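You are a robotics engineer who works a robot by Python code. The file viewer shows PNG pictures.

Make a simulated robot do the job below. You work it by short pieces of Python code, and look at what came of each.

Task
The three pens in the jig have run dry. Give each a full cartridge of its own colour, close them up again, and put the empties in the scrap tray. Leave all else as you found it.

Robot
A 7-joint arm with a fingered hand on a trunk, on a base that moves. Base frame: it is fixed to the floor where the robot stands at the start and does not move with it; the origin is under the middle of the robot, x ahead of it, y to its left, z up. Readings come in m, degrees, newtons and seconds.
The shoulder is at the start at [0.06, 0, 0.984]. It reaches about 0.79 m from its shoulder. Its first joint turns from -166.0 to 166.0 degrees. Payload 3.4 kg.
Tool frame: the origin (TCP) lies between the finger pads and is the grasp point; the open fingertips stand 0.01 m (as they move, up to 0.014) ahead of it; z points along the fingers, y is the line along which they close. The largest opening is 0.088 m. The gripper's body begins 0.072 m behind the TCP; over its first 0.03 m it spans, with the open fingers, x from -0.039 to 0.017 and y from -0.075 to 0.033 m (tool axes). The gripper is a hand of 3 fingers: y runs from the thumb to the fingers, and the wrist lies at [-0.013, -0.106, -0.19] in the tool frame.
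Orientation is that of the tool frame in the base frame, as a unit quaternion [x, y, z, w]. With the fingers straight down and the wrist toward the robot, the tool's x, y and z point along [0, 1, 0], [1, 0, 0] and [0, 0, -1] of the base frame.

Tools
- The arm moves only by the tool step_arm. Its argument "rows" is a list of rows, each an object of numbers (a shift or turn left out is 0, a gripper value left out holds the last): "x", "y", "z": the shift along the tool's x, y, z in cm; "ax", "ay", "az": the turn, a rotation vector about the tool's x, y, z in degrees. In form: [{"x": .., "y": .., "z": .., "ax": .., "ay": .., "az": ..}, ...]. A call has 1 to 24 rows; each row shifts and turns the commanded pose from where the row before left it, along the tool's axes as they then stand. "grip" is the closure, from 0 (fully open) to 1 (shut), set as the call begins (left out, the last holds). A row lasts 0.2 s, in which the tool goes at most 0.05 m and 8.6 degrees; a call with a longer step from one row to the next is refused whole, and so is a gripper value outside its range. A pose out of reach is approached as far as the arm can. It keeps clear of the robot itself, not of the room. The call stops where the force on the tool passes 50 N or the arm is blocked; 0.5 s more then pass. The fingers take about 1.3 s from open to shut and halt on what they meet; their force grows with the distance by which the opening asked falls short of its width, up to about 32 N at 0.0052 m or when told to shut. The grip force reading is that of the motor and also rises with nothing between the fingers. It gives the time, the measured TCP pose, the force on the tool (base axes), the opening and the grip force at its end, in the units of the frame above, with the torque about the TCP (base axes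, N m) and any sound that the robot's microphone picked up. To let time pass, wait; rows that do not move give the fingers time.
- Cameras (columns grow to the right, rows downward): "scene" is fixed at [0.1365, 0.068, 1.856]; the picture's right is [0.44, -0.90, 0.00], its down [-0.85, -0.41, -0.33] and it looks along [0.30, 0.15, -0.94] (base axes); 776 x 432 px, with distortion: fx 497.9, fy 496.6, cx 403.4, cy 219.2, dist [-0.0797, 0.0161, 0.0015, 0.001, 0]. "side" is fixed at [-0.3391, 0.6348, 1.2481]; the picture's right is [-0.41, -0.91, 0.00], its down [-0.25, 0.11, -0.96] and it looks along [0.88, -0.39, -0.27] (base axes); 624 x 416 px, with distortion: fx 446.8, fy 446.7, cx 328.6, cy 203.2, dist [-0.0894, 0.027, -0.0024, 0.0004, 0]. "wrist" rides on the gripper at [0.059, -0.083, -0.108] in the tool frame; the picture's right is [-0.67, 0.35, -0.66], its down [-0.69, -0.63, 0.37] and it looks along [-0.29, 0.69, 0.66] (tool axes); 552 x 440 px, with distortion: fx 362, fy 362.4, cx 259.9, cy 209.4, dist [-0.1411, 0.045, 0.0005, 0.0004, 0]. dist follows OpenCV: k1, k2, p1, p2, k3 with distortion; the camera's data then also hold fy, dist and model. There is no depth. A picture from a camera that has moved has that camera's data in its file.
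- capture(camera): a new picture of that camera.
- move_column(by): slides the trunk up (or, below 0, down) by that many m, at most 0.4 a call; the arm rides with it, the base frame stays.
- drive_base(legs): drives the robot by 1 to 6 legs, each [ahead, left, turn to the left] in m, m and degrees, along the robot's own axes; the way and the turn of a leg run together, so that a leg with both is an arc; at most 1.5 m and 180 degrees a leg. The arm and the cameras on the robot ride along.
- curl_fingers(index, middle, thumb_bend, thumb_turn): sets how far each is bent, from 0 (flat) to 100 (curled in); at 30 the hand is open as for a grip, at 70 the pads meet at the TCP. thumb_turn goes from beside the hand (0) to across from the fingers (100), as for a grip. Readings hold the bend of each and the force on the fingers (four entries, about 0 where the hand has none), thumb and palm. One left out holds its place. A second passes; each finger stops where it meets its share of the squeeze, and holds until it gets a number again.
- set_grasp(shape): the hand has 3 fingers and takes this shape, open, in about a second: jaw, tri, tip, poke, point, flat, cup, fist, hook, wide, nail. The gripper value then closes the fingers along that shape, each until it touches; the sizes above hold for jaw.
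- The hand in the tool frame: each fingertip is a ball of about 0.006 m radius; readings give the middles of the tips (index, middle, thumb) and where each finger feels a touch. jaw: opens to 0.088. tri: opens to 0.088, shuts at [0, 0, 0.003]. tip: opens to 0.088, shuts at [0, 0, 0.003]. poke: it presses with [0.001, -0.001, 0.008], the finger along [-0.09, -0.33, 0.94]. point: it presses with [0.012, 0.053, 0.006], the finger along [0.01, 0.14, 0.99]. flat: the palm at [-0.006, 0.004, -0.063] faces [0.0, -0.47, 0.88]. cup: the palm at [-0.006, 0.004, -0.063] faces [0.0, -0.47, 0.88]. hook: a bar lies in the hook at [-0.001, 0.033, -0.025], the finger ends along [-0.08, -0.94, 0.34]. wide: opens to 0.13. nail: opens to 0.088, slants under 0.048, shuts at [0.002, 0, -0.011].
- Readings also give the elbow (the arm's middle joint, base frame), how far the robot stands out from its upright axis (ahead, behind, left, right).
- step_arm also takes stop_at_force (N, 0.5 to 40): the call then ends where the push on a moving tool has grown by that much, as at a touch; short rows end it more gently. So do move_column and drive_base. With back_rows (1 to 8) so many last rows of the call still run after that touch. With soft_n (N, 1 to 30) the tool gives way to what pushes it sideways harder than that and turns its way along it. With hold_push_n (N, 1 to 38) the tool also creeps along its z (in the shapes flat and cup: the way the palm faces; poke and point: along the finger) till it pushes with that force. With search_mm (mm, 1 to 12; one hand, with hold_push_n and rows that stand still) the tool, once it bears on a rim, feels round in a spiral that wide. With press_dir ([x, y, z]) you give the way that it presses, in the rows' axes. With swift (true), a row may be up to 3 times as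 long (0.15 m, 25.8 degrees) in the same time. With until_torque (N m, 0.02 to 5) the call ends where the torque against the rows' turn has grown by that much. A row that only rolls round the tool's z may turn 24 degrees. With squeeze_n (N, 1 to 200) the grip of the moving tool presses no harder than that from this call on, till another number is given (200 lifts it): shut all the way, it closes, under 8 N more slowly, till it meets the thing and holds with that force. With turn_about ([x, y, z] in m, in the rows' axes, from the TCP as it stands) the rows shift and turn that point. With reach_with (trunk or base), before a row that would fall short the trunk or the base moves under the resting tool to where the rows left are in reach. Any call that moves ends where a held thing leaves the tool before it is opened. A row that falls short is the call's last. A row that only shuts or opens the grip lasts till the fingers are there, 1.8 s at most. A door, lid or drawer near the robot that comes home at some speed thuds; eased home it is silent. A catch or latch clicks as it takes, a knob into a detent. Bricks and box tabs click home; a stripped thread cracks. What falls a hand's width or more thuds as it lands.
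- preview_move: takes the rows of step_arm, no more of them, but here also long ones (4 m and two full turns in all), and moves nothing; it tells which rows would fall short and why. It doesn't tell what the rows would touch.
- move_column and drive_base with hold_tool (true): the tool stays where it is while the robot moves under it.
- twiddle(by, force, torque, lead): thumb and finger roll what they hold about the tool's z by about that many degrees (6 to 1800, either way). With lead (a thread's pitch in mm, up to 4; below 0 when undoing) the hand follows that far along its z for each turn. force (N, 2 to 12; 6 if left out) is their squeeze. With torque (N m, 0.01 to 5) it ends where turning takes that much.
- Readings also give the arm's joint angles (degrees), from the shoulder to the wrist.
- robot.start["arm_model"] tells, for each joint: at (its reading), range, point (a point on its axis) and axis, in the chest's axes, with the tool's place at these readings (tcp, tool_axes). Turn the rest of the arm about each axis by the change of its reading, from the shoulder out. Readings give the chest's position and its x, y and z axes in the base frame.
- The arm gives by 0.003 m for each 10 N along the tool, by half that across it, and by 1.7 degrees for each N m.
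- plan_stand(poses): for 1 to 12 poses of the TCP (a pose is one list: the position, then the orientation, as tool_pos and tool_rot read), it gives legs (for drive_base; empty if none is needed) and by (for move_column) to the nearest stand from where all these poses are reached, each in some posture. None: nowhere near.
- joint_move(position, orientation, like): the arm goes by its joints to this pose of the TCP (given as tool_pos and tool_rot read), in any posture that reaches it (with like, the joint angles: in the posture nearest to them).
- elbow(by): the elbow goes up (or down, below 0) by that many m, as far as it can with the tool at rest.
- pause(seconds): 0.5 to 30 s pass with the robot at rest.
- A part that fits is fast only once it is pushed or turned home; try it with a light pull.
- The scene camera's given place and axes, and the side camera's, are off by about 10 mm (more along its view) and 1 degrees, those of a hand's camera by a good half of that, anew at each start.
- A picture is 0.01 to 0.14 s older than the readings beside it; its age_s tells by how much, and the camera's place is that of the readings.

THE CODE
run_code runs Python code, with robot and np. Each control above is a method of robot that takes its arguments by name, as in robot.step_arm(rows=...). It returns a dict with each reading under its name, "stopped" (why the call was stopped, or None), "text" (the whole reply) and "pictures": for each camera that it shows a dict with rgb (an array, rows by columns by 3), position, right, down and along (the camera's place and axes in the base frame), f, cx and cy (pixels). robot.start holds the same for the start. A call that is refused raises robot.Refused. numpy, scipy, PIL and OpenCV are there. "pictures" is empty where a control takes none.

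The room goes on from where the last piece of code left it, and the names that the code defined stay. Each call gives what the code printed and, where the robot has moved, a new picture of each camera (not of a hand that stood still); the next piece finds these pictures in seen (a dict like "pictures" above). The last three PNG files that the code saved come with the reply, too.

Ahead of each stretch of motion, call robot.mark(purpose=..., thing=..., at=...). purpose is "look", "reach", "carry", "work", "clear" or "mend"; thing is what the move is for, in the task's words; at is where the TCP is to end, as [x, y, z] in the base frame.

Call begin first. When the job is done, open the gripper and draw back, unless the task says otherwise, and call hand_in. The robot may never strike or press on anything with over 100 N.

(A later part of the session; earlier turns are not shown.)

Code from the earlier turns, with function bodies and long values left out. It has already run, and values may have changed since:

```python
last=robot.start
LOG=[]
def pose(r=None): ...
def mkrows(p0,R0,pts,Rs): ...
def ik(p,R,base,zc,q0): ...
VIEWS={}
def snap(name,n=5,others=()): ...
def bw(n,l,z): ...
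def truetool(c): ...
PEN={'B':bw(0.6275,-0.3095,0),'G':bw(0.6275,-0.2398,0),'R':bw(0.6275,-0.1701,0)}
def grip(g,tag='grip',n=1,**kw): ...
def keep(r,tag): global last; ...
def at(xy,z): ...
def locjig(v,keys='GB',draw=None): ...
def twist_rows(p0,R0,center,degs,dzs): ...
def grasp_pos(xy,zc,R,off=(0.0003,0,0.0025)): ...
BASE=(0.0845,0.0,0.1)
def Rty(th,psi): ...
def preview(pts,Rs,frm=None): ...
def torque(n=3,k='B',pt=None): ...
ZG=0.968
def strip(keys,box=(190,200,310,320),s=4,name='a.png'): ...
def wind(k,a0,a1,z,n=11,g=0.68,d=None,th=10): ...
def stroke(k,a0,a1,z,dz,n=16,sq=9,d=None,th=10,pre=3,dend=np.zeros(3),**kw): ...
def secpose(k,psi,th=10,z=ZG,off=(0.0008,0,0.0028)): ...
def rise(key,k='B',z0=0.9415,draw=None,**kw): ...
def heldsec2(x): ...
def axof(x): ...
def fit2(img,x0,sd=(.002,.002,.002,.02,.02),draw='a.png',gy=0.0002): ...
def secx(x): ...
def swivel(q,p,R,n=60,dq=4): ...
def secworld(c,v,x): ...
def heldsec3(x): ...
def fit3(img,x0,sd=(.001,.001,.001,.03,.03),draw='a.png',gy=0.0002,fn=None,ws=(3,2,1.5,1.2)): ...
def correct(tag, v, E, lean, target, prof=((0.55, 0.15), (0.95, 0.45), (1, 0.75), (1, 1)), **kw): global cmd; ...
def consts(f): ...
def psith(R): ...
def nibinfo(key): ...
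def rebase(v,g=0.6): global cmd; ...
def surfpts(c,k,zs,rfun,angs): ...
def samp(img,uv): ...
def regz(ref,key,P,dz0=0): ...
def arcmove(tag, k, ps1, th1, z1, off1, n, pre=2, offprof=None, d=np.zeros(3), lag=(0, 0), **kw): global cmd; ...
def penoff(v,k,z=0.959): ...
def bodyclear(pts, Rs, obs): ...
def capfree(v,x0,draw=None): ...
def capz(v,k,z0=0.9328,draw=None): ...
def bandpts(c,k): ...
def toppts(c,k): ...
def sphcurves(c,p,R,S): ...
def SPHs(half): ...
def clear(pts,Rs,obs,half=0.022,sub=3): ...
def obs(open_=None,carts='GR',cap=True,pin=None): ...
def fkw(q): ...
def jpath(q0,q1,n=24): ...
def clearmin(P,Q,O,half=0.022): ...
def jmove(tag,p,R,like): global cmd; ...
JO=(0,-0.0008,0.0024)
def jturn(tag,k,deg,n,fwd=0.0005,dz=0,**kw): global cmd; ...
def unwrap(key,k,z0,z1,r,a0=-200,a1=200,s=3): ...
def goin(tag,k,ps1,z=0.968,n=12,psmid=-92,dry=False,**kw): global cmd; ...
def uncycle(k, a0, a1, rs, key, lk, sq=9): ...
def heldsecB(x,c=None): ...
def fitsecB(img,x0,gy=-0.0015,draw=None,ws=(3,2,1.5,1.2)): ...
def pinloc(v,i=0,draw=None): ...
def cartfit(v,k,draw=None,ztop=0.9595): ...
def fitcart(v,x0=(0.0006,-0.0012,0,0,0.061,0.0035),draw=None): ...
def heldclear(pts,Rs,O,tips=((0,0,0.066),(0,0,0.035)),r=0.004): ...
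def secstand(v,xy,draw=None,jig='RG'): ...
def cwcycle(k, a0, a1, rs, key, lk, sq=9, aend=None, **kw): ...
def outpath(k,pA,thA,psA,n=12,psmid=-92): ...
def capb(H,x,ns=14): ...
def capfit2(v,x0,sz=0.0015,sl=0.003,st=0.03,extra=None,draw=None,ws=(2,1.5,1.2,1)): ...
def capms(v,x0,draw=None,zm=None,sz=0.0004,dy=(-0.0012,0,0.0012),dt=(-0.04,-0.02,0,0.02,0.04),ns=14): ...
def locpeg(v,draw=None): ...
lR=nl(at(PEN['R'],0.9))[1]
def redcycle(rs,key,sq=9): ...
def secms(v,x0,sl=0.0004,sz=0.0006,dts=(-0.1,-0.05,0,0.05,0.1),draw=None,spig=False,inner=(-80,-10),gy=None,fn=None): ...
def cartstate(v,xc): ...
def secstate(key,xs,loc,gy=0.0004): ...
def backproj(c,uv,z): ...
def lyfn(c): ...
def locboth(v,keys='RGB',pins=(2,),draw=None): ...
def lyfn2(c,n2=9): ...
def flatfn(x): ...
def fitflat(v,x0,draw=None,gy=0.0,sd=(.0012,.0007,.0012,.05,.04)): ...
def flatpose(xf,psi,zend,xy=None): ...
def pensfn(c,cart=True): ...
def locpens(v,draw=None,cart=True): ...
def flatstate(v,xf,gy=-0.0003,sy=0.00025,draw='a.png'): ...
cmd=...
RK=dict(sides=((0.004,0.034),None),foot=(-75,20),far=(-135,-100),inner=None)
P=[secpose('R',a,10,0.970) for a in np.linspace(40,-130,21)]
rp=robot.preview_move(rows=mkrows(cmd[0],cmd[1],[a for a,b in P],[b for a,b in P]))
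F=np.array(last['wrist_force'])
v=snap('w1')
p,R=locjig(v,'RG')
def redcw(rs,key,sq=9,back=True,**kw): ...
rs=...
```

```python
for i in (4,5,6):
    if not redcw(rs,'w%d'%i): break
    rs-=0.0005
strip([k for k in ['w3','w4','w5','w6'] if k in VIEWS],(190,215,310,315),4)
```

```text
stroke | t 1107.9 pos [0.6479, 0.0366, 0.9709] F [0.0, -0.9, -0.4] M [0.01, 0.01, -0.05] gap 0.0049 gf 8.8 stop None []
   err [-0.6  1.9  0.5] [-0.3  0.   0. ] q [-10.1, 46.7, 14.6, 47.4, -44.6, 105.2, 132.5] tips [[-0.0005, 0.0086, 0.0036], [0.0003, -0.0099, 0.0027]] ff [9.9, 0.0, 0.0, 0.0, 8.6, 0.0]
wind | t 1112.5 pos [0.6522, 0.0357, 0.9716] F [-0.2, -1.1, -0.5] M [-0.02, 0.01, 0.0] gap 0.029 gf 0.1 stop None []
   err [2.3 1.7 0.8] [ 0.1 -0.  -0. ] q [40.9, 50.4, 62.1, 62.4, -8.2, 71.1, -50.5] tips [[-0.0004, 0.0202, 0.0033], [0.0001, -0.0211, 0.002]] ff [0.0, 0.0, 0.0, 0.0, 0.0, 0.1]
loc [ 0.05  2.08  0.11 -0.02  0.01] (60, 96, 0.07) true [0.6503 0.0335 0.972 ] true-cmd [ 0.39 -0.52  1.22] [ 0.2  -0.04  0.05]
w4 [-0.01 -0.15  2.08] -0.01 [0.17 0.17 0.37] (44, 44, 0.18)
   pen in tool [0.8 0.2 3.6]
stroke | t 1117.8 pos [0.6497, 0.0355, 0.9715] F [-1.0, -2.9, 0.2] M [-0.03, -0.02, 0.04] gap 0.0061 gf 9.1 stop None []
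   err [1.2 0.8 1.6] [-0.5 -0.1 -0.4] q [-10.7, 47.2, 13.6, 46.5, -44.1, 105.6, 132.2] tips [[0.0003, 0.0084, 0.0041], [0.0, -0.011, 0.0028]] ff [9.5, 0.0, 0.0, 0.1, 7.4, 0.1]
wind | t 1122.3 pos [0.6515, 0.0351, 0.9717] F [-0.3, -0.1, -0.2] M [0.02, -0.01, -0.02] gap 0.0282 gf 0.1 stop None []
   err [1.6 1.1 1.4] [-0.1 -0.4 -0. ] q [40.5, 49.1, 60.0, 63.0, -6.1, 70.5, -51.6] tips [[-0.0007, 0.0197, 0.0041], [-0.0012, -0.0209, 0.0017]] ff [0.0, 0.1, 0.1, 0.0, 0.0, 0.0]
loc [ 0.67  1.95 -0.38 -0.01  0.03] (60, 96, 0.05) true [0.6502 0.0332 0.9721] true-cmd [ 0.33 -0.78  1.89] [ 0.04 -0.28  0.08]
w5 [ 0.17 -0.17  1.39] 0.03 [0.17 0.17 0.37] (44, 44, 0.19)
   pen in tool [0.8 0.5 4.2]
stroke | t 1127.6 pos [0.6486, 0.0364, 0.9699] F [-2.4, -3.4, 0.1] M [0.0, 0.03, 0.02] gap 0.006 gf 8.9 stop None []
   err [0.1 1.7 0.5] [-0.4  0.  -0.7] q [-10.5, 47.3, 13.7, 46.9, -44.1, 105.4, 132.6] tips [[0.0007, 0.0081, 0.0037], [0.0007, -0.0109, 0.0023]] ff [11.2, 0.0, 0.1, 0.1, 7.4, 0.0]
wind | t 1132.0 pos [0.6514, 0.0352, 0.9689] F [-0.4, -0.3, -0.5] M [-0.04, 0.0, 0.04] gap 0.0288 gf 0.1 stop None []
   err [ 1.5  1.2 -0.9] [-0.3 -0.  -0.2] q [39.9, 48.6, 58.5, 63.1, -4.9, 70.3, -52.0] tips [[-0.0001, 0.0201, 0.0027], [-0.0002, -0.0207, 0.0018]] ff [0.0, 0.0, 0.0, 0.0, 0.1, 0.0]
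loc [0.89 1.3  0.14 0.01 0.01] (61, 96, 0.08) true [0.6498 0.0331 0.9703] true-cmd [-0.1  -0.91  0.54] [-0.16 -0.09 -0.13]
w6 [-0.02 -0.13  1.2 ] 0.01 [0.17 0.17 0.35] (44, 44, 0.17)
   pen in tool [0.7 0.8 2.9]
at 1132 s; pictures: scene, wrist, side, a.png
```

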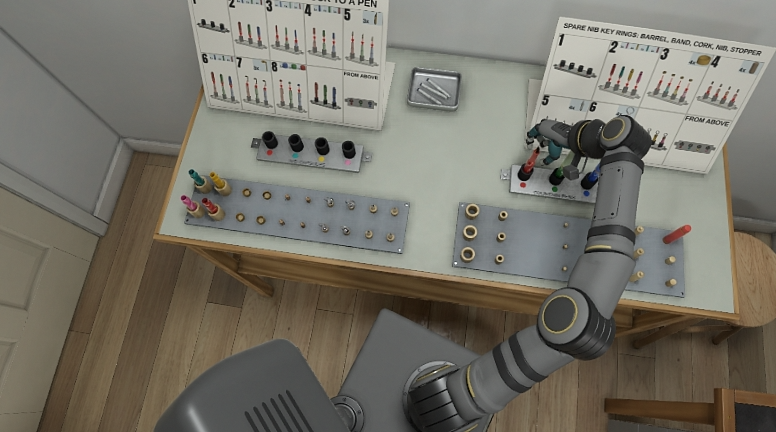

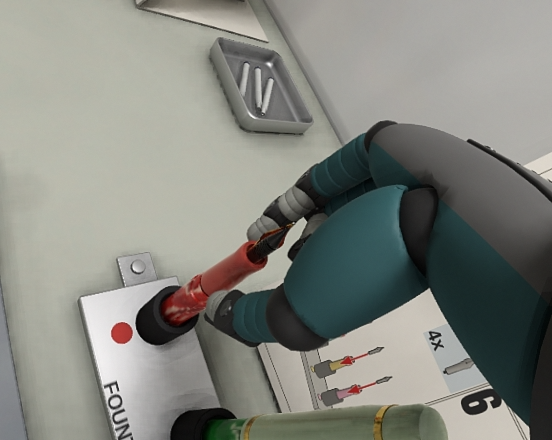

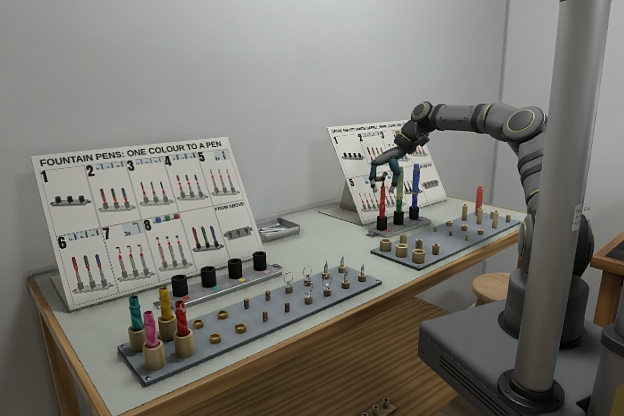

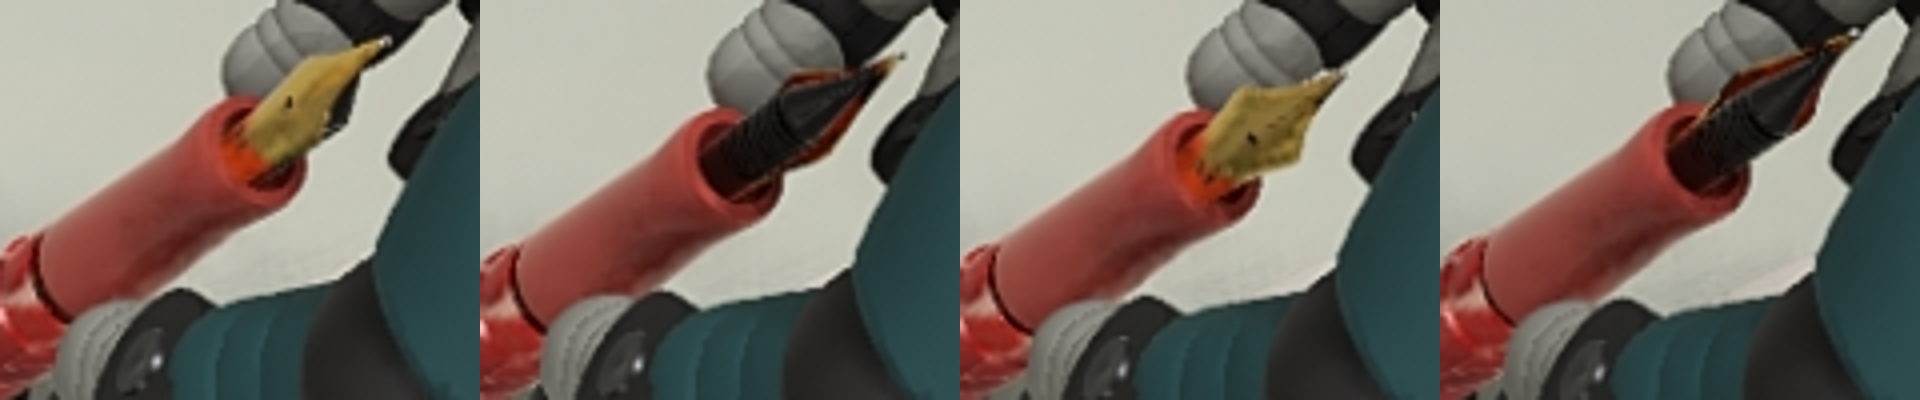

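```python
for i in (7,8):
    if not redcw(rs,'w%d'%i): break
    rs-=0.0005
strip([k for k in ['w6','w7','w8','i9'] if k in VIEWS],(180,215,310,325),3)
print(rs);x=rise('i9','G',0.9412,**RK);x=rise('i8','G',0.9416,**RK)
```

```text
stroke | t 1137.3 pos [0.6502, 0.0374, 0.97] F [-1.7, -2.0, 0.2] M [-0.02, 0.02, 0.0] gap 0.0039 gf 8.9 stop None []
   err [1.7 2.7 1.1] [-0.4 -0.2 -0.7] q [-11.4, 47.2, 11.9, 46.7, -43.0, 105.1, 132.3] tips [[0.0024, 0.0083, 0.004], [0.001, -0.0101, 0.0042]] ff [10.4, 0.1, 0.0, 0.0, 7.3, 0.0]
wind | t 1141.9 pos [0.6512, 0.0355, 0.9704] F [-0.7, -0.1, -0.2] M [0.01, 0.01, 0.03] gap 0.0257 gf 0.0 stop None []
   err [1.3 1.5 1.1] [-0.2 -0.   0. ] q [39.1, 48.0, 57.0, 62.8, -3.6, 70.5, -52.8] tips [[0.0002, 0.0193, 0.004], [-0.0002, -0.0208, 0.004]] ff [0.0, 0.1, 0.0, 0.1, 0.0, 0.1]
loc [-0.77  1.88 -0.77 -0.01  0.02] (60, 96, 0.07) true [0.6505 0.0336 0.9706] true-cmd [ 0.62 -0.42  1.31] [-0.13 -0.11  0.1 ]
w7 [-0.14 -0.48  0.39] 0.03 [0.18 0.18 0.39] (44, 44, 0.33)
   pen in tool [0.9 0.  3.7]
stroke | t 1147.1 pos [0.6493, 0.0368, 0.9686] F [0.0, -3.4, -0.4] M [-0.01, -0.02, -0.01] gap 0.005 gf 8.9 stop None []
   err [0.8 2.1 0.2] [-0.  -0.2 -0.5] q [-11.9, 46.8, 10.5, 47.1, -41.7, 104.6, 132.0] tips [[0.0016, 0.0093, 0.0043], [0.0011, -0.01, 0.0025]] ff [11.0, 0.0, 0.0, 0.0, 7.1, 0.0]
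wind | t 1151.6 pos [0.6513, 0.0351, 0.9701] F [-0.9, -0.4, -0.4] M [0.02, -0.02, 0.01] gap 0.0283 gf 0.1 stop None []
   err [1.4 1.1 1.3] [-0.1  0.1 -0.4] q [38.8, 47.3, 55.6, 63.2, -2.0, 70.2, -53.2] tips [[0.0, 0.0203, 0.0043], [-0.0005, -0.0211, 0.0035]] ff [0.0, 0.0, 0.0, 0.0, 0.0, 0.1]
loc [ 0.45  1.19 -0.82 -0.01  0.03] (60, 96, 0.06) true [0.6498 0.0339 0.9702] true-cmd [-0.09 -0.13  1.48] [-0.07  0.07 -0.22]
w8 [-0.14 -0.22  0.11] 0.01 [0.17 0.17 0.38] (44, 44, 0.16)
   pen in tool [0.1 0.2 3.7]
0.00039999999999999975
i9 [-0.21 -0.18 -0.03] -0.18 [0.2  0.14 0.36] (44, 44, 0.19)
i8 [-0.06 -0.06  0.59] -0.18 [0.19 0.14 0.35] (44, 44, 0.22)
at 1152 s; pictures: scene, wrist, side, a.png
```

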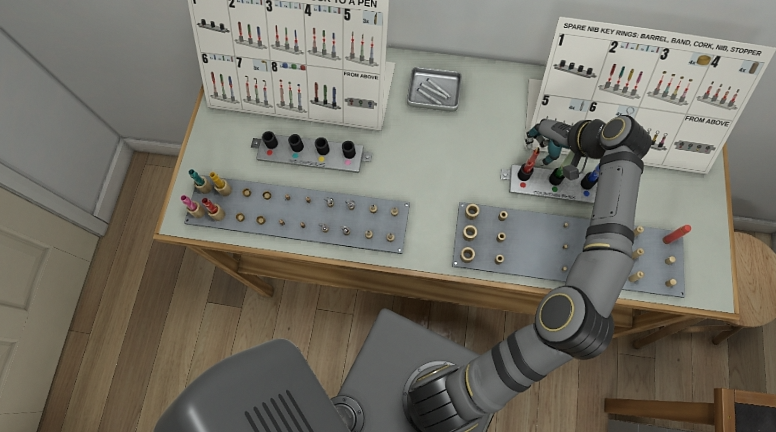

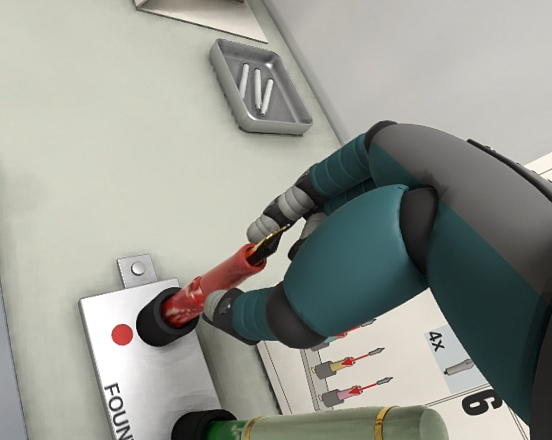

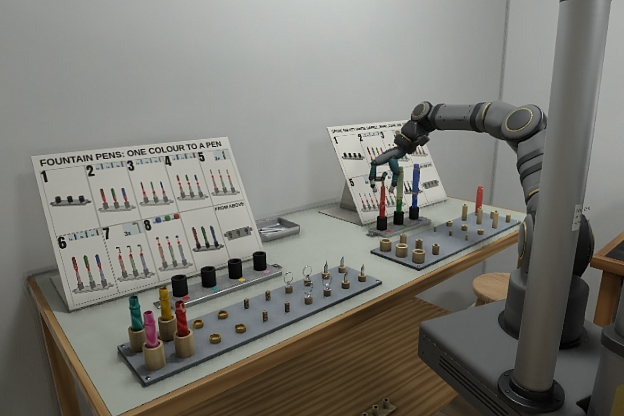

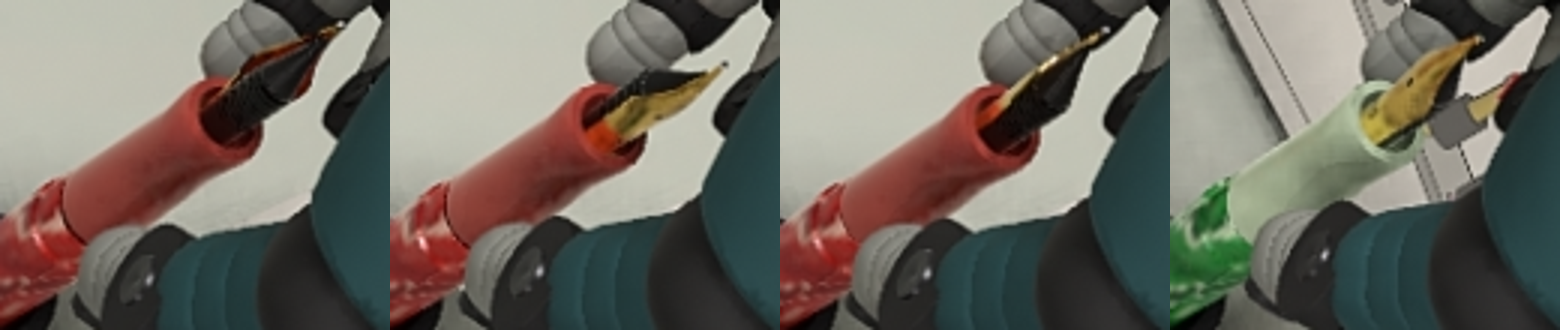

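```python
ok=redcw(rs,'w9',sq=10,back=False,stop_at_force=7)
F,M=torque(2,'R')
v=VIEWS['w9e'];p,R=locjig(v,'RG');x=rise('w9e','R',0.9405,draw='b.png',**RK);print(R.T@(at(PEN['R'],0.966)-p)*1000)
x=rise('i10','G',0.9405,**RK);x=rise('s0','R',0.9405,**RK)
strip(['w8','w9e','s0'],(170,215,310,325),4)
```

```text
stroke | t 1157.0 pos [0.6491, 0.0356, 0.969] F [-1.1, -2.0, 0.3] M [-0.03, -0.02, 0.03] gap 0.0062 gf 9.5 stop None []
   err [0.6 0.9 1.1] [-0.1 -0.2 -0.2] q [-13.4, 46.2, 7.3, 48.0, -39.6, 103.4, 131.4] tips [[0.0011, 0.0073, 0.0043], [-0.0001, -0.0112, 0.0017]] ff [11.0, 0.0, 0.0, 0.0, 8.9, 0.0]
F [-1.43 -2.3   0.33] M [-0.027 -0.01   0.01 ] sd [0.005 0.008 0.014] about axis [-0.026 -0.01   0.012] t 1158.0 [[0.0002, 0.0086, 0.0035], [-0.0068, -0.0017, -0.0491], [0.0, -0.0097, 0.0019]] [11.6, 0.1, 0.1, 0.0, 8.2, 0.0]
loc [-0.03  2.23  0.2   0.06  0.02] (87, 96, 0.08) true [0.6485 0.0344 0.9692] true-cmd [ 0.   -0.3   1.33] [-0.16 -0.17 -0.19]
w9e [-0.03  0.09 -0.55] 0.05 [0.14 0.19 0.35] (44, 44, 0.16)
[ 0.0815 -0.2829  3.2978]
i10 [ 0.2   0.14 -0.32] -0.06 [0.13 0.19 0.35] (44, 44, 0.14)
s0 [-0.23  0.11 -0.82] 0.05 [0.14 0.19 0.36] (44, 44, 0.23)
at 1158 s; pictures: scene, wrist, side, b.png, a.png
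```

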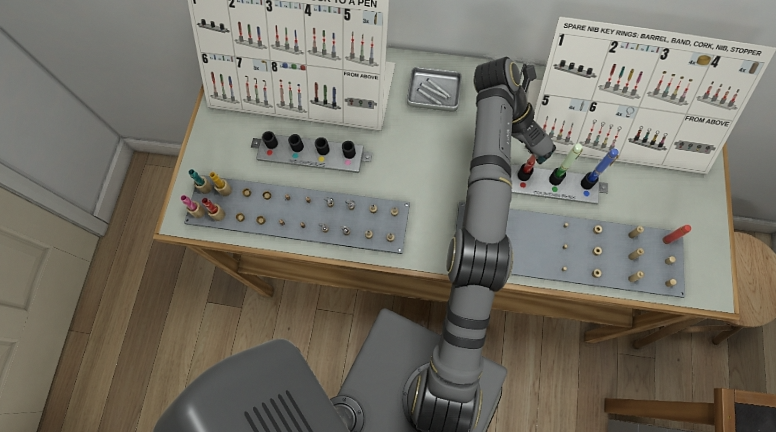

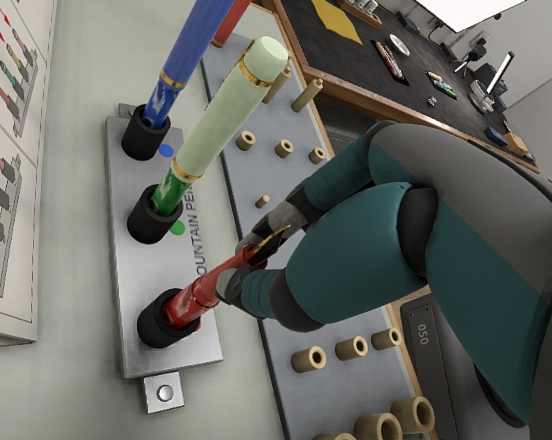

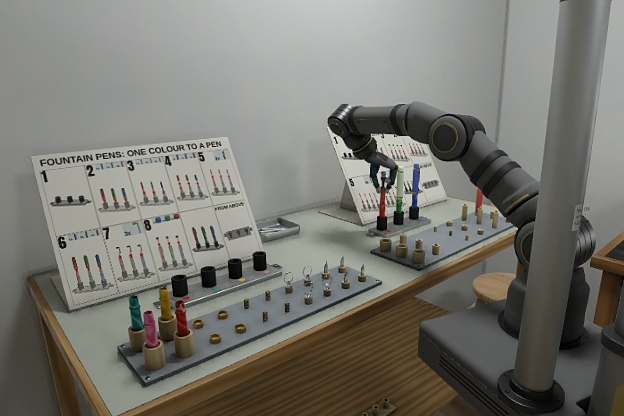

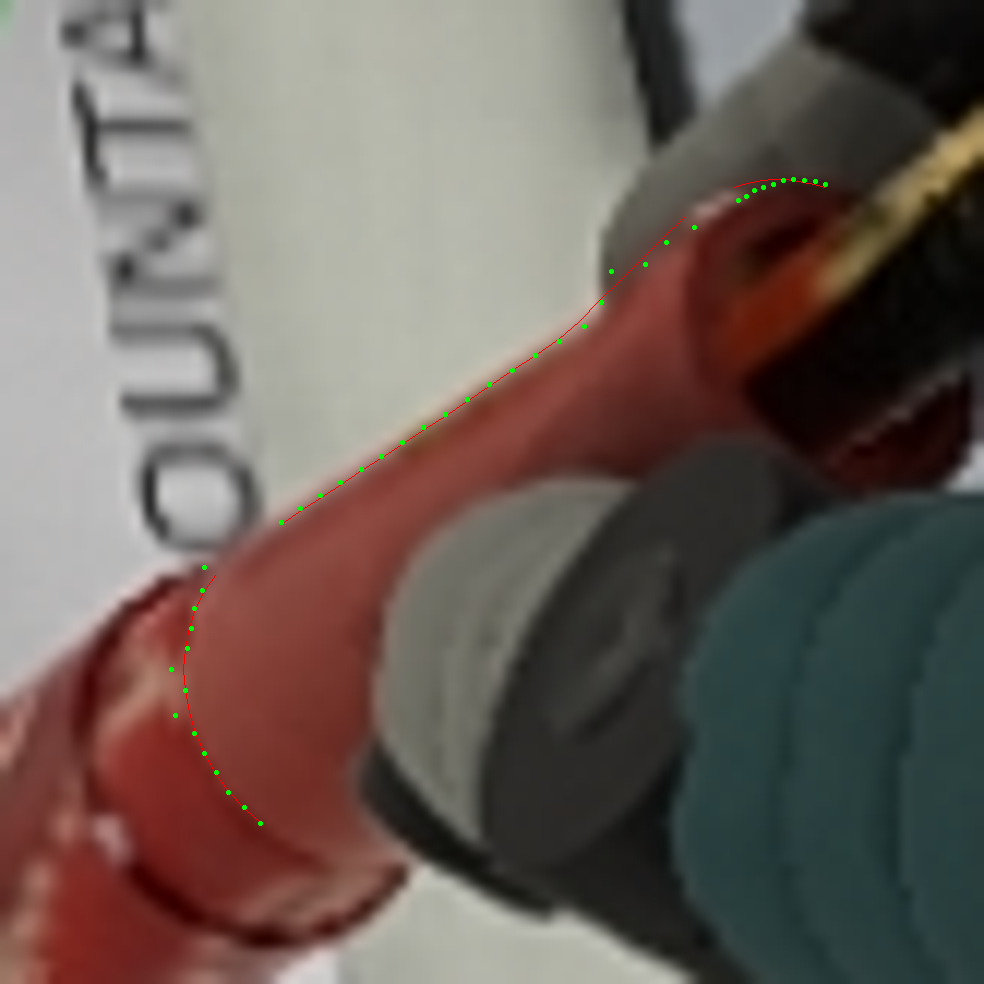

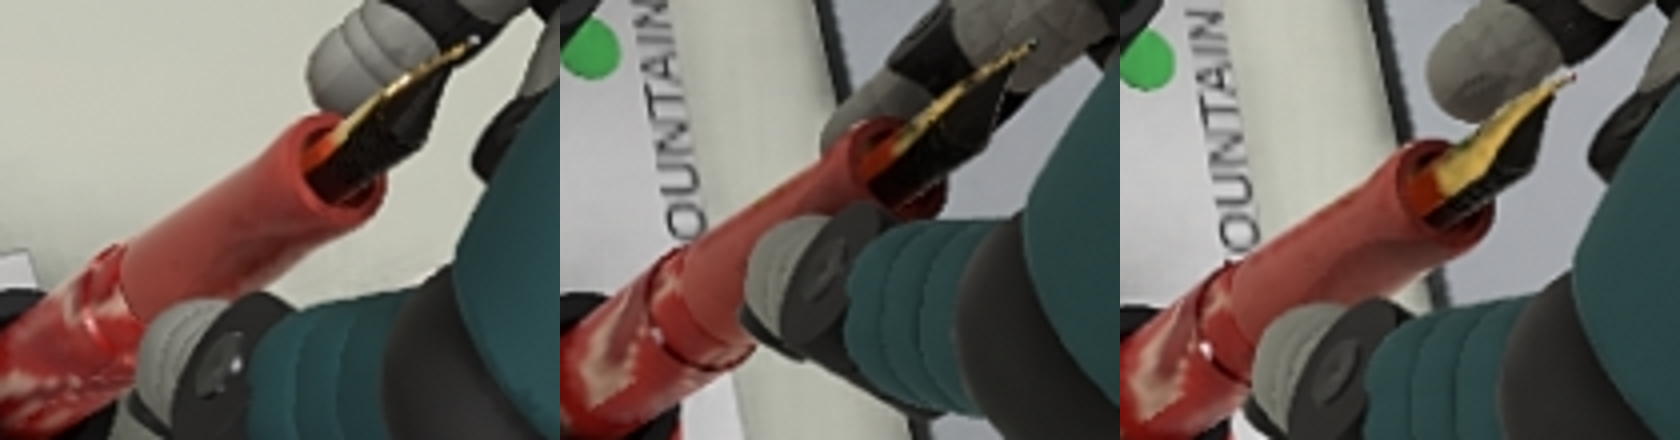

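```python
O=obs('R',carts='')
pA=bw(0.55,lR,0.992)
pts,Rs=outpath('R',pA,22,-78)
print(clear([cmd[0]]+pts,[cmd[1]]+Rs,{k:v for k,v in O.items() if k!='penR'},half=0.012))
print(clear([cmd[0]]+pts,[cmd[1]]+Rs,{'penR':O['penR']},half=0.012))
preview([cmd[0]]+pts,[cmd[1]]+Rs)
qA,e=ik(pts[-1],Rs[-1],BASE,0.982,np.array([0,-5,10,117,-41,43,102.]));print(qA.round(),e)
RB=Rty(64,-74);pB=grasp_pos(PEN['R'],0.959,Rty(73,-74),JO)-Rty(73,-74)[:,2]*0.075+[0,0,0.022]
qB,e=ik(pB,RB,BASE,0.982,np.array([14,-12,9,142,-1,-19,77.]));print(qB.round(),e,pB)
P,Q,_=jpath(qA,qB);print(clear(P,Q,O,half=0.044))
for t,r in LOG:
    if t in('out','flip','in','tighten','shape','jaw'): print(t,r['clock'],r['tool_pos'],r['joint angles'],r['finger_gap'],r['stopped'])
```

```text
{'penB': (93, 6.0, 4), 'penG': (27, 5.0, 4), 'cap': (277, 12.0, 4), 'tall0': (224, 11.0, 3), 'tall1': (233, 12.0, 3), 'tall2': (248, 12.0, 4)}
{'penR': (-2, 4.7, 2)}
every row is in reach
fingertips at the last pose, as now bent (base frame): [[0.583, 0.005, 0.989], [0.554, 0.001, 1.036], [0.572, 0.021, 0.991]]
[ -0.  -6.  10. 117. -41.  44. 102.] 3.0498937915216682e-05
[ 14. -13.   9. 142.  -1. -18.  77.] 5.020120901153751e-05 [ 0.5885 -0.0079  1.0036]
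{'penB': (78, 24.0, 0), 'penG': (34, 21.7, 0), 'penR': (29, 13.0, 0), 'cap': (237, 24.0, 3), 'tall0': (185, 24.0, 3), 'tall1': (196, 24.0, 3), 'tall2': (209, 24.0, 7)}
jaw 59.2 [0.6943, -0.0982, 0.9229] [21.3, 51.5, -9.4, 52.1, 55.3, 74.2, -49.5] 0.0822 None
jaw 114.8 [0.6933, -0.1094, 0.9608] [24.8, 28.3, -3.1, 88.6, 69.0, 42.7, -34.7] 0.0801 None
in 116.5 [0.6927, -0.0968, 0.9564] [24.0, 27.4, -2.2, 90.8, 70.1, 40.8, -35.7] 0.0271 None
jaw 154.6 [0.6976, -0.1163, 0.9649] [26.9, 55.2, -1.0, 37.4, 46.8, 80.2, -40.6] 0.0798 None
jaw 294.6 [0.5858, -0.0916, 0.9323] [34.1, 14.0, 9.3, 103.9, 42.7, 45.8, -63.3] 0.08 None
jaw 499.0 [0.6892, -0.1187, 0.9644] [38.7, 45.8, 5.6, 77.0, 84.3, 68.7, -39.8] 0.0808 None
in 500.6 [0.6948, -0.0992, 0.9601] [37.2, 45.1, 6.8, 79.7, 85.7, 66.2, -41.8] 0.0357 None
tighten 505.1 [0.6963, -0.0948, 0.9587] [35.1, 27.5, 11.0, 110.1, 126.5, 43.5, -69.0] 0.0056 None
tighten 516.6 [0.6936, -0.0976, 0.9596] [37.3, 29.5, 11.1, 106.7, 117.3, 45.9, -63.3] 0.005 stopped in row 8: the torque grew by the amount asked; the commanded pose is now the measured one
in 565.9 [0.6697, -0.0318, 0.9598] [-7.0, 18.8, 4.4, 121.2, 63.3, -53.7, 42.7] 0.0319 None
in 592.8 [0.6719, -0.0297, 0.9701] [-11.9, 49.0, -7.0, 42.6, -31.4, 99.0, 120.1] 0.03 None
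out 832.5 [0.5885, -0.0567, 0.9887] [-95.7, 16.8, -105.9, 115.7, -4.2, 30.9, 65.0] 0.0338 None
jaw 833.4 [0.5887, -0.0567, 0.9888] [-95.5, 16.9, -105.7, 115.6, -4.2, 31.0, 65.1] 0.0795 None
in 842.5 [0.6694, -0.0344, 0.9598] [-20.4, 23.9, -41.7, 121.8, -41.0, -51.5, 118.1] 0.0286 None
tighten 850.3 [0.6751, -0.0298, 0.9591] [-60.2, 31.5, -54.3, 119.1, 75.2, -34.9, 50.6] 0.0045 None
tighten 859.8 [0.6699, -0.0335, 0.9605] [-33.7, 19.0, -43.3, 128.0, -6.0, -39.0, 96.7] 0.005 stopped in row 5: the torque grew by the amount asked; the commanded pose is now the measured one
tighten 861.2 [0.6695, -0.0338, 0.9607] [-36.3, 18.9, -44.0, 128.4, 1.1, -38.0, 92.3] 0.0038 stopped in row 3: the torque grew by the amount asked; the commanded pose is now the measured one
in 903.3 [0.6459, 0.0326, 0.9592] [-14.3, 31.7, 16.6, 102.5, 91.5, -84.4, 31.9] 0.0322 None
in 919.9 [0.649, 0.0353, 0.9715] [-13.3, 46.0, 7.0, 47.4, -39.5, 103.8, 130.4] 0.0298 None
at 1158 s; pictures: scene, wrist, side
```

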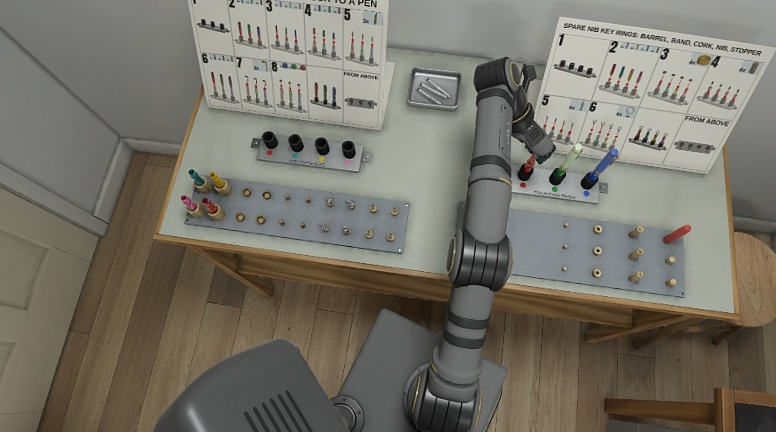

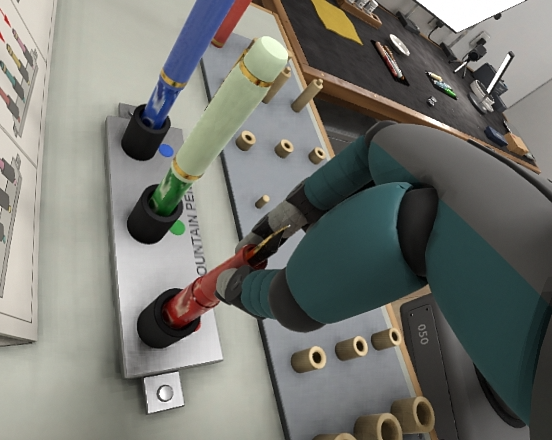

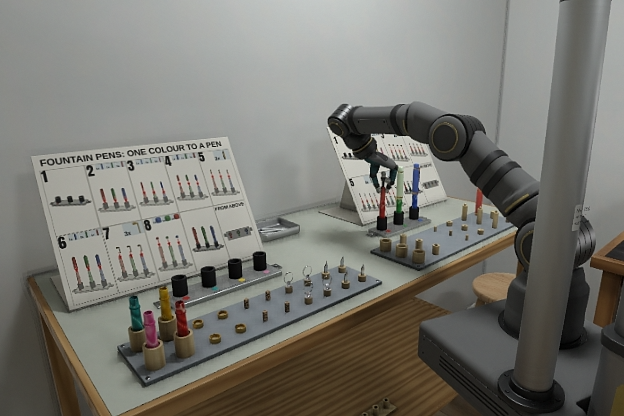

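```python
print(clear([cmd[0]]+pts,[cmd[1]]+Rs,{'penR':O['penR']},half=0.022))
robot.mark(purpose='clear',thing='red pen section',at=[float(x) for x in pts[-1]])
r=keep(robot.step_arm(rows=mkrows(cmd[0],cmd[1],[cmd[0]]+pts,[cmd[1]]+Rs),grip=0.64,stop_at_force=None) if False else robot.step_arm(rows=mkrows(cmd[0],cmd[1],[cmd[0]]+pts,[cmd[1]]+Rs),grip=0.64),'out')
cmd=[pts[-1],Rs[-1]]
print(r['joint angles'],r['fingertips'])
qn=np.array(r['joint angles'])
P,Q,_=jpath(qn,qB);print(clear(P,Q,O,half=0.05))
```

```text
{'penR': (8, 5.0, 2)}
out | t 1162.2 pos [0.5764, 0.0144, 0.9929] F [0.4, 0.7, 0.5] M [-0.01, -0.02, 0.01] gap 0.0329 gf 0.0 stop None []
[1.5, -4.8, 12.4, 116.6, -41.5, 43.6, 103.1] [[0.0007, 0.0226, 0.0032], [-0.0067, -0.003, -0.0394], [-0.0003, -0.0223, 0.0015]]
{'penB': (72, 24.0, 0), 'penG': (30, 21.0, 0), 'penR': (29, 13.0, 0), 'cap': (234, 24.0, 3), 'tall0': (182, 24.0, 1), 'tall1': (193, 24.0, 3), 'tall2': (209, 24.0, 7)}
at 1162 s; pictures: scene, wrist, side
```

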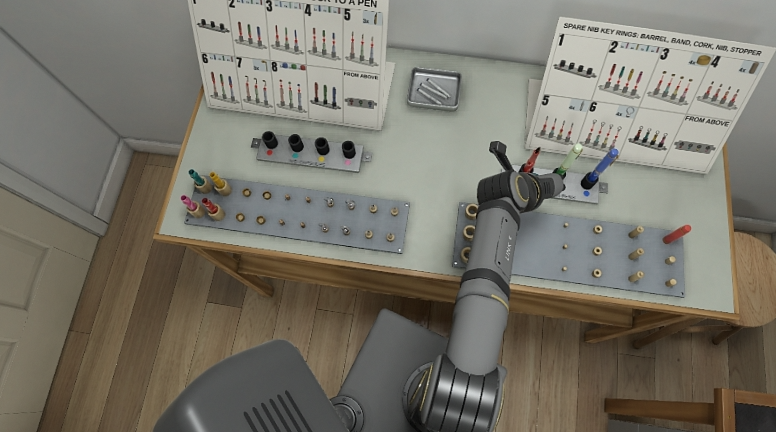

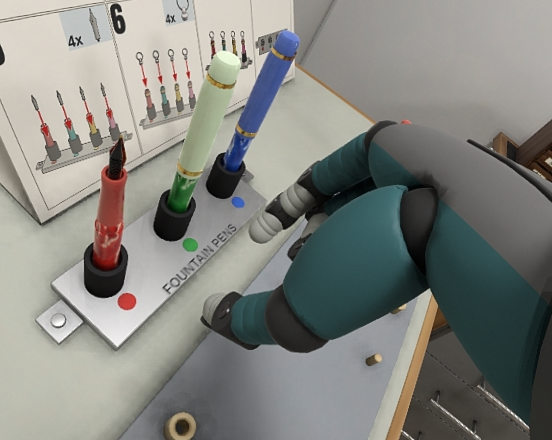

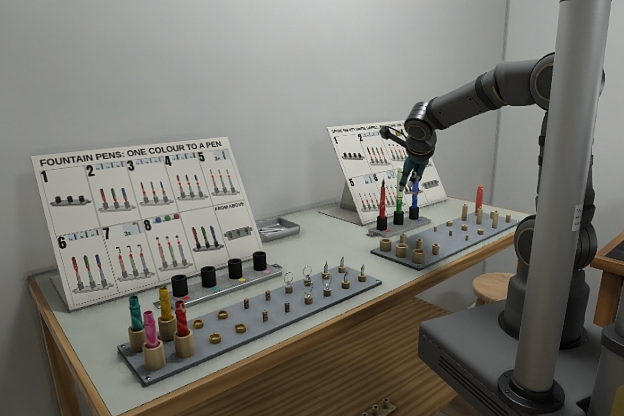

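```python
robot.mark(purpose='reach',thing='red pen section (to tighten)',at=[float(x) for x in grasp_pos(PEN['R'],0.959,Rty(73,-60),JO)])
keep(robot.set_grasp(shape='jaw'),'jaw')
r=jmove('flipB',pB,RB,qB)
pts,Rs=arcmove('in','R',-60,73,0.959,(0,-0.0014,0.0033),7,pre=0,dry=True)
print(clear([cmd[0]]+pts,[cmd[1]]+Rs,O,half=0.022))
preview(pts,Rs)
for i in range(1,len(pts)+1): print(i,clear(([cmd[0]]+pts)[i-1:i+1],([cmd[1]]+Rs)[i-1:i+1],{k:O[k] for k in('penG','penR')},half=0.045))
```

```text
jaw | t 1163.1 pos [0.5761, 0.014, 0.9932] F [-0.6, -0.2, -0.2] M [0.02, 0.0, -0.02] gap 0.0786 gf 0.1 stop None []
flipB | t 1165.0 pos [0.5878, -0.0069, 1.0031] F [-0.7, 0.3, 0.1] M [-0.02, 0.01, 0.0] gap 0.0813 gf 0.1 stop None []
   q [16.2, -12.5, 10.8, 141.8, -2.0, -19.2, 77.6] err [-0.7  1.  -0.5] [-0.05 -0.1   0.17]
{'penB': (71, 7.0, 4), 'penG': (13, 6.3, 3), 'penR': (7, 7.0, 2), 'cap': (237, 3.0, 4), 'tall0': (178, 6.0, 7), 'tall1': (187, 4.3, 7), 'tall2': (198, 7.0, 10)}
every row is in reach
fingertips at the last pose, as now bent (base frame): [[0.687, 0.002, 0.964], [0.686, -0.002, 0.95], [0.611, 0.065, 0.96]]
1 {'penG': (30, 1.0, 0), 'penR': (64, 1.0, 0)}
2 {'penG': (17, 1.0, 0), 'penR': (55, 1.0, 0)}
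3 {'penG': (6, 1.0, 0), 'penR': (47, 1.0, 0)}
4 {'penG': (1, 1.0, 0), 'penR': (40, 1.0, 2)}
5 {'penG': (1, 0.3, 1), 'penR': (34, 1.0, 2)}
6 {'penG': (-1, 1.0, 3), 'penR': (30, 1.0, 2)}
7 {'penG': (-1, 0.3, 3), 'penR': (29, 1.0, 5)}
at 1166 s; pictures: scene, wrist, side
```

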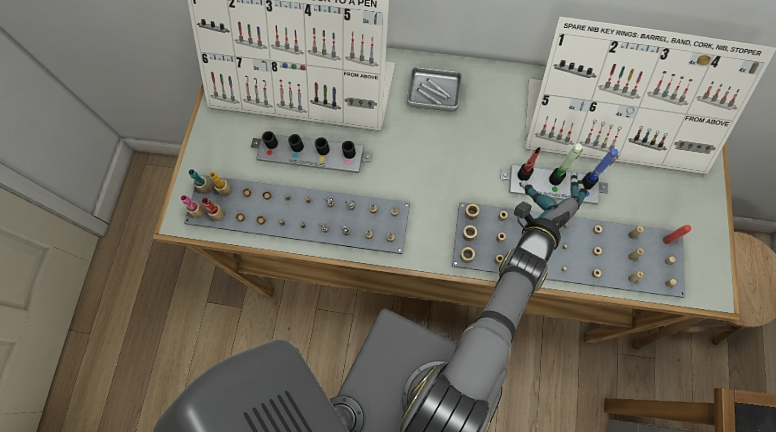

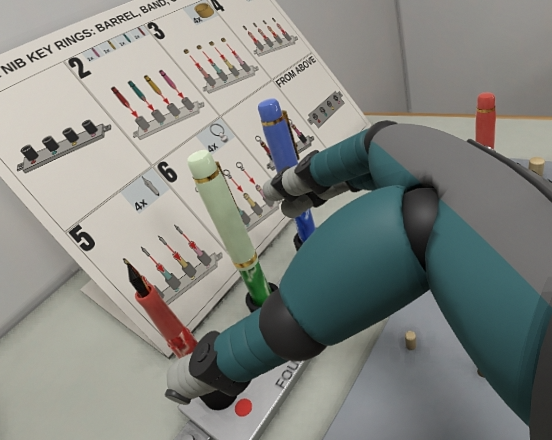

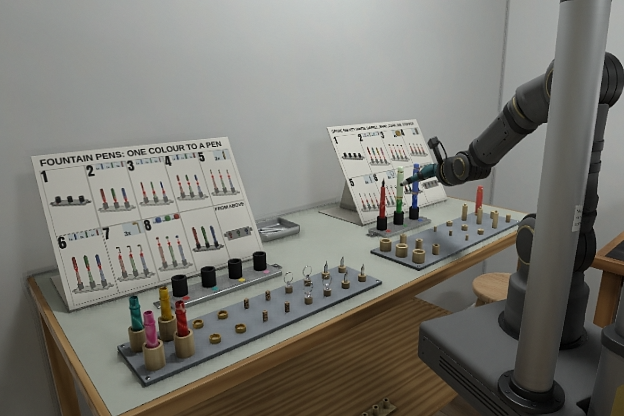

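```python
r=arcmove('in','R',-60,73,0.959,(0,-0.0014,0.0033),7,pre=0,grip=0.66,stop_at_force=5)
v=snap('rt0');v['k']='R';p,R=locjig(v,'RG');g=penoff(v,'R');print(np.round(psith(R),1))
```

```text
in | t 1171.3 pos [0.6457, 0.0324, 0.9602] F [0.0, 0.1, 0.4] M [0.0, 0.02, -0.01] gap 0.0301 gf 0.1 stop None []
   q [14.1, 12.3, 7.6, 131.0, -24.0, -41.2, 92.5] [0.0, 0.1, 0.0, 0.0, 0.0, 0.0]
loc [ 0.62  2.1  -0.9   0.08  0.01] (83, 96, 0.09) true [0.6461 0.0303 0.9609] true-cmd [-2.09 -0.86  0.91] [-0.09 -0.04 -0.06]
pen in tool [ 0.   -0.42  5.43] z 0.9609
[-60.1  73. ]
at 1171 s; pictures: scene, wrist, side
```

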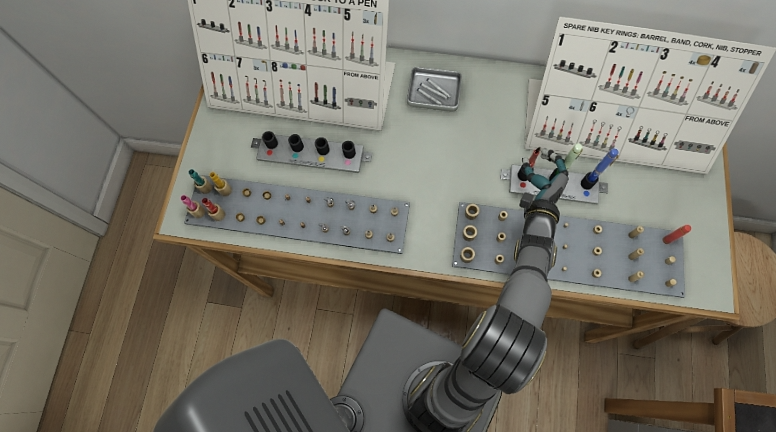

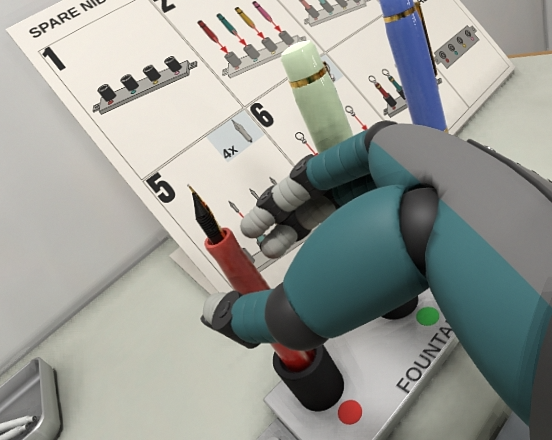

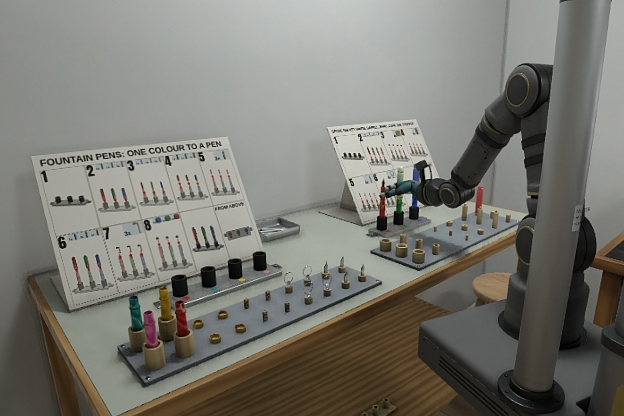

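```python
rebase(v,1.0)
p0,R0=cmd;d=R0@np.array([0,0.0012,0.0021])+[0,0,-0.0005]
r=keep(robot.step_arm(rows=mkrows(p0,R0,[p0+d],[R0])),'trim');cmd=[p0+d,R0]
v=snap('rt1');v['k']='R';p,R=locjig(v,'RG');g=penoff(v,'R');print(np.round(psith(R),1))
```

```text
trim | t 1171.9 pos [0.6489, 0.0333, 0.9589] F [0.0, -0.1, -1.0] M [-0.02, -0.02, 0.0] gap 0.0301 gf 0.2 stop None []
loc [-0.52  1.15  0.65  0.1   0.01] (87, 96, 0.08) true [0.6484 0.0312 0.9597] true-cmd [ 0.11  0.23 -0.07] [-0.06  0.01 -0.06]
pen in tool [ 0.   -1.55  3.07] z 0.9597
[-60.1  72.9]
at 1172 s; pictures: scene, wrist, side
```

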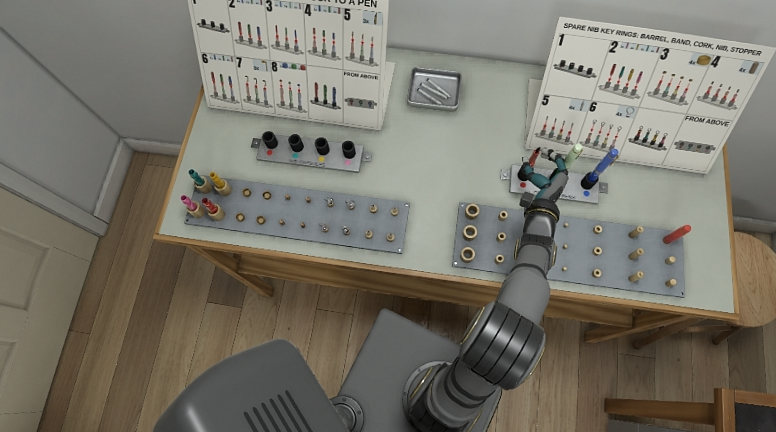

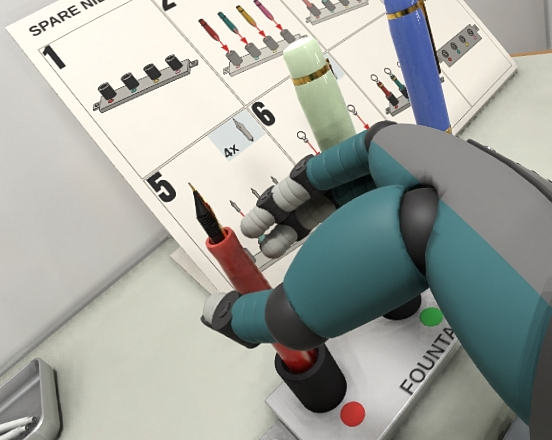

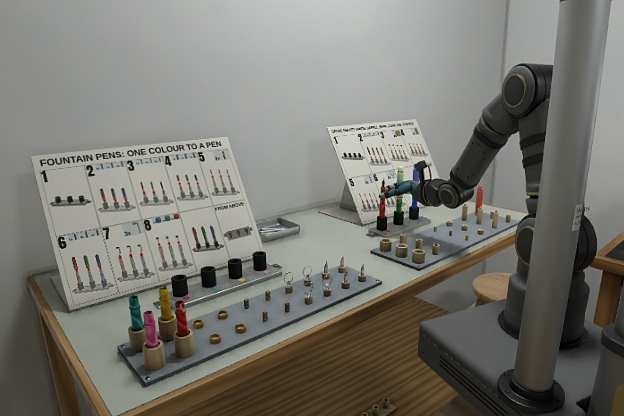

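```python
rebase(v,1.0)
r=grip(1,n=2,squeeze_n=22);print(r['touch'])
v=snap('rt2');v['k']='R';p,R=locjig(v,'RG');g=penoff(v,'R')
u=np.linspace(0,1,17)[1:];pts,Rs=twist_rows(cmd[0],cmd[1],at(PEN['R'],0.959),-64*u,0*u);preview(pts,Rs)
print(clear([cmd[0]]+list(pts),[cmd[1]]+list(Rs),{k:O[k] for k in O if k!='penR'},half=0.012))
for t,r_ in LOG:
    if 840<r_['clock']<866 or 903<r_['clock']<912: print(t,r_['clock'],r_['wrist_force'],r_['moment'],r_['fingertips'],r_['finger forces'],np.round(psith(pose(r_)[1]),1))
```

```text
grip | t 1173.9 pos [0.6493, 0.0338, 0.9588] F [0.8, 0.7, 1.6] M [-0.08, -0.02, -0.02] gap 0.0059 gf 22.1 stop None ['mean force: [0.4, 0.16, 0.37]']
   tips [[0.0034, 0.0065, 0.0033], [-0.0107, 0.0082, 0.0034], [-0.0009, -0.0105, 0.0017]] ff [14.0, 8.6, 0.0, 0.1, 22.2, 0.0]
[[0.003, 0.0049, 0.0019], [-0.0095, 0.0046, 0.0039], [-0.0001, -0.0092, 0.0023]]
loc [ 0.18  0.57 -0.71  0.09  0.01] (89, 96, 0.08) true [0.6487 0.0316 0.9597] true-cmd [ 0.27  0.41 -0.01] [-0.12 -0.12  0.05]
pen in tool [ 0.   -1.48  2.57] z 0.9597
every row is in reach
fingertips at the last pose, as now bent (base frame): [[0.65, 0.027, 0.961], [0.646, 0.027, 0.949], [0.653, 0.044, 0.959]]
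{'penB': (71, 0.0, 4), 'penG': (15, 0.0, 4), 'cap': (242, 0.0, 7), 'tall0': (179, 0.0, 7), 'tall1': (191, 0.0, 7), 'tall2': (198, 0.0, 10)}
in 842.5 [-0.5, -0.2, -0.2] [0.05, 0.0, 0.02] [[0.0052, 0.0214, 0.0033], [-0.0083, 0.0208, 0.003], [0.0007, -0.0222, 0.0031]] [0.1, 0.0, 0.0, 0.0, 0.0, 0.1] [-59.8  72.9]
grip 843.8 [0.6, 1.3, -0.8] [-0.02, 0.01, 0.02] [[0.0048, 0.0083, 0.0039], [-0.0092, 0.0105, 0.0031], [0.0001, -0.0118, 0.0013]] [4.3, 2.9, 0.0, 0.1, 7.4, 0.1] [-59.9  73. ]
wait 844.4 [1.6, 3.0, 1.0] [-0.09, -0.05, -0.02] [[0.0041, 0.0067, 0.0033], [-0.0099, 0.0083, 0.0026], [-0.0011, -0.0095, 0.0023]] [11.4, 8.6, 0.0, 0.1, 20.6, 0.0] [-59.7  72.8]
tighten 850.3 [13.3, 0.8, 0.0] [-0.04, -0.02, 0.05] [[0.0075, 0.0036, 0.0015], [-0.0109, 0.0093, 0.0032], [0.0005, -0.0072, 0.0013]] [9.6, 10.8, 0.0, 0.1, 17.9, 0.0] [-107.5   72.6]
back 855.8 [-0.1, 0.2, 0.1] [0.0, 0.0, 0.03] [[0.0057, 0.0201, 0.0028], [-0.0104, 0.0197, 0.0032], [0.0004, -0.0201, 0.003]] [0.1, 0.0, 0.0, 0.0, 0.0, 0.1] [-60.4  73.1]
grip 857.5 [-0.4, 0.3, -0.1] [0.01, 0.06, -0.03] [[0.0071, 0.0068, 0.0041], [-0.0088, 0.0068, 0.0022], [0.0004, -0.0124, 0.002]] [13.3, 7.0, 0.0, 0.0, 20.0, 0.0] [-60.6  73. ]
tighten 859.8 [-0.2, 0.9, 1.7] [0.01, 0.04, 0.08] [[0.0056, 0.0077, 0.0033], [-0.0093, 0.0084, 0.0029], [0.0008, -0.0112, 0.0014]] [16.4, 6.4, 0.0, 0.0, 23.6, 0.1] [-77.1  72.6]
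tighten 861.2 [-0.1, 0.0, -0.5] [-0.03, -0.01, 0.02] [[0.0056, 0.0077, 0.0033], [-0.0093, 0.0084, 0.0029], [0.0009, -0.0103, 0.0024]] [15.3, 6.4, 0.1, 0.0, 22.4, 0.0] [-79.9  72.8]
back 865.3 [0.4, 0.1, 0.4] [0.02, 0.02, -0.02] [[0.0048, 0.0235, 0.0027], [-0.0092, 0.0227, 0.003], [-0.0001, -0.0253, 0.0018]] [0.1, 0.0, 0.1, 0.0, 0.0, 0.0] [-74.2  64. ]
in 903.3 [-0.5, 0.3, -0.3] [-0.02, 0.03, 0.03] [[0.0046, 0.0218, 0.0028], [-0.0087, 0.0222, 0.0025], [0.0008, -0.0226, 0.0017]] [0.1, 0.0, 0.0, 0.1, 0.1, 0.0] [-128.1   72.9]
grip 905.1 [-0.2, -1.9, -0.6] [-0.03, 0.02, 0.0] [[0.0049, 0.0078, 0.003], [-0.009, 0.0093, 0.0036], [0.0, -0.0101, 0.002]] [13.3, 7.7, 0.0, 0.0, 20.1, 0.1] [-128.1   72.9]
loosen 908.1 [-1.1, -3.7, 2.1] [0.01, 0.0, -0.04] [[0.0048, 0.0072, 0.0042], [-0.0083, 0.0069, 0.0015], [0.0015, -0.0104, 0.0019]] [15.6, 7.7, 0.0, 0.0, 21.8, 0.0] [-60.3  73. ]
loosen 909.4 [-0.3, -3.7, 1.8] [-0.05, -0.01, -0.03] [[0.0048, 0.0072, 0.0042], [-0.0077, 0.0073, 0.003], [0.0015, -0.0104, 0.0019]] [16.2, 7.1, 0.0, 0.0, 21.0, 0.1] [-53.2  72.9]
at 1174 s; pictures: scene, wrist, side
```

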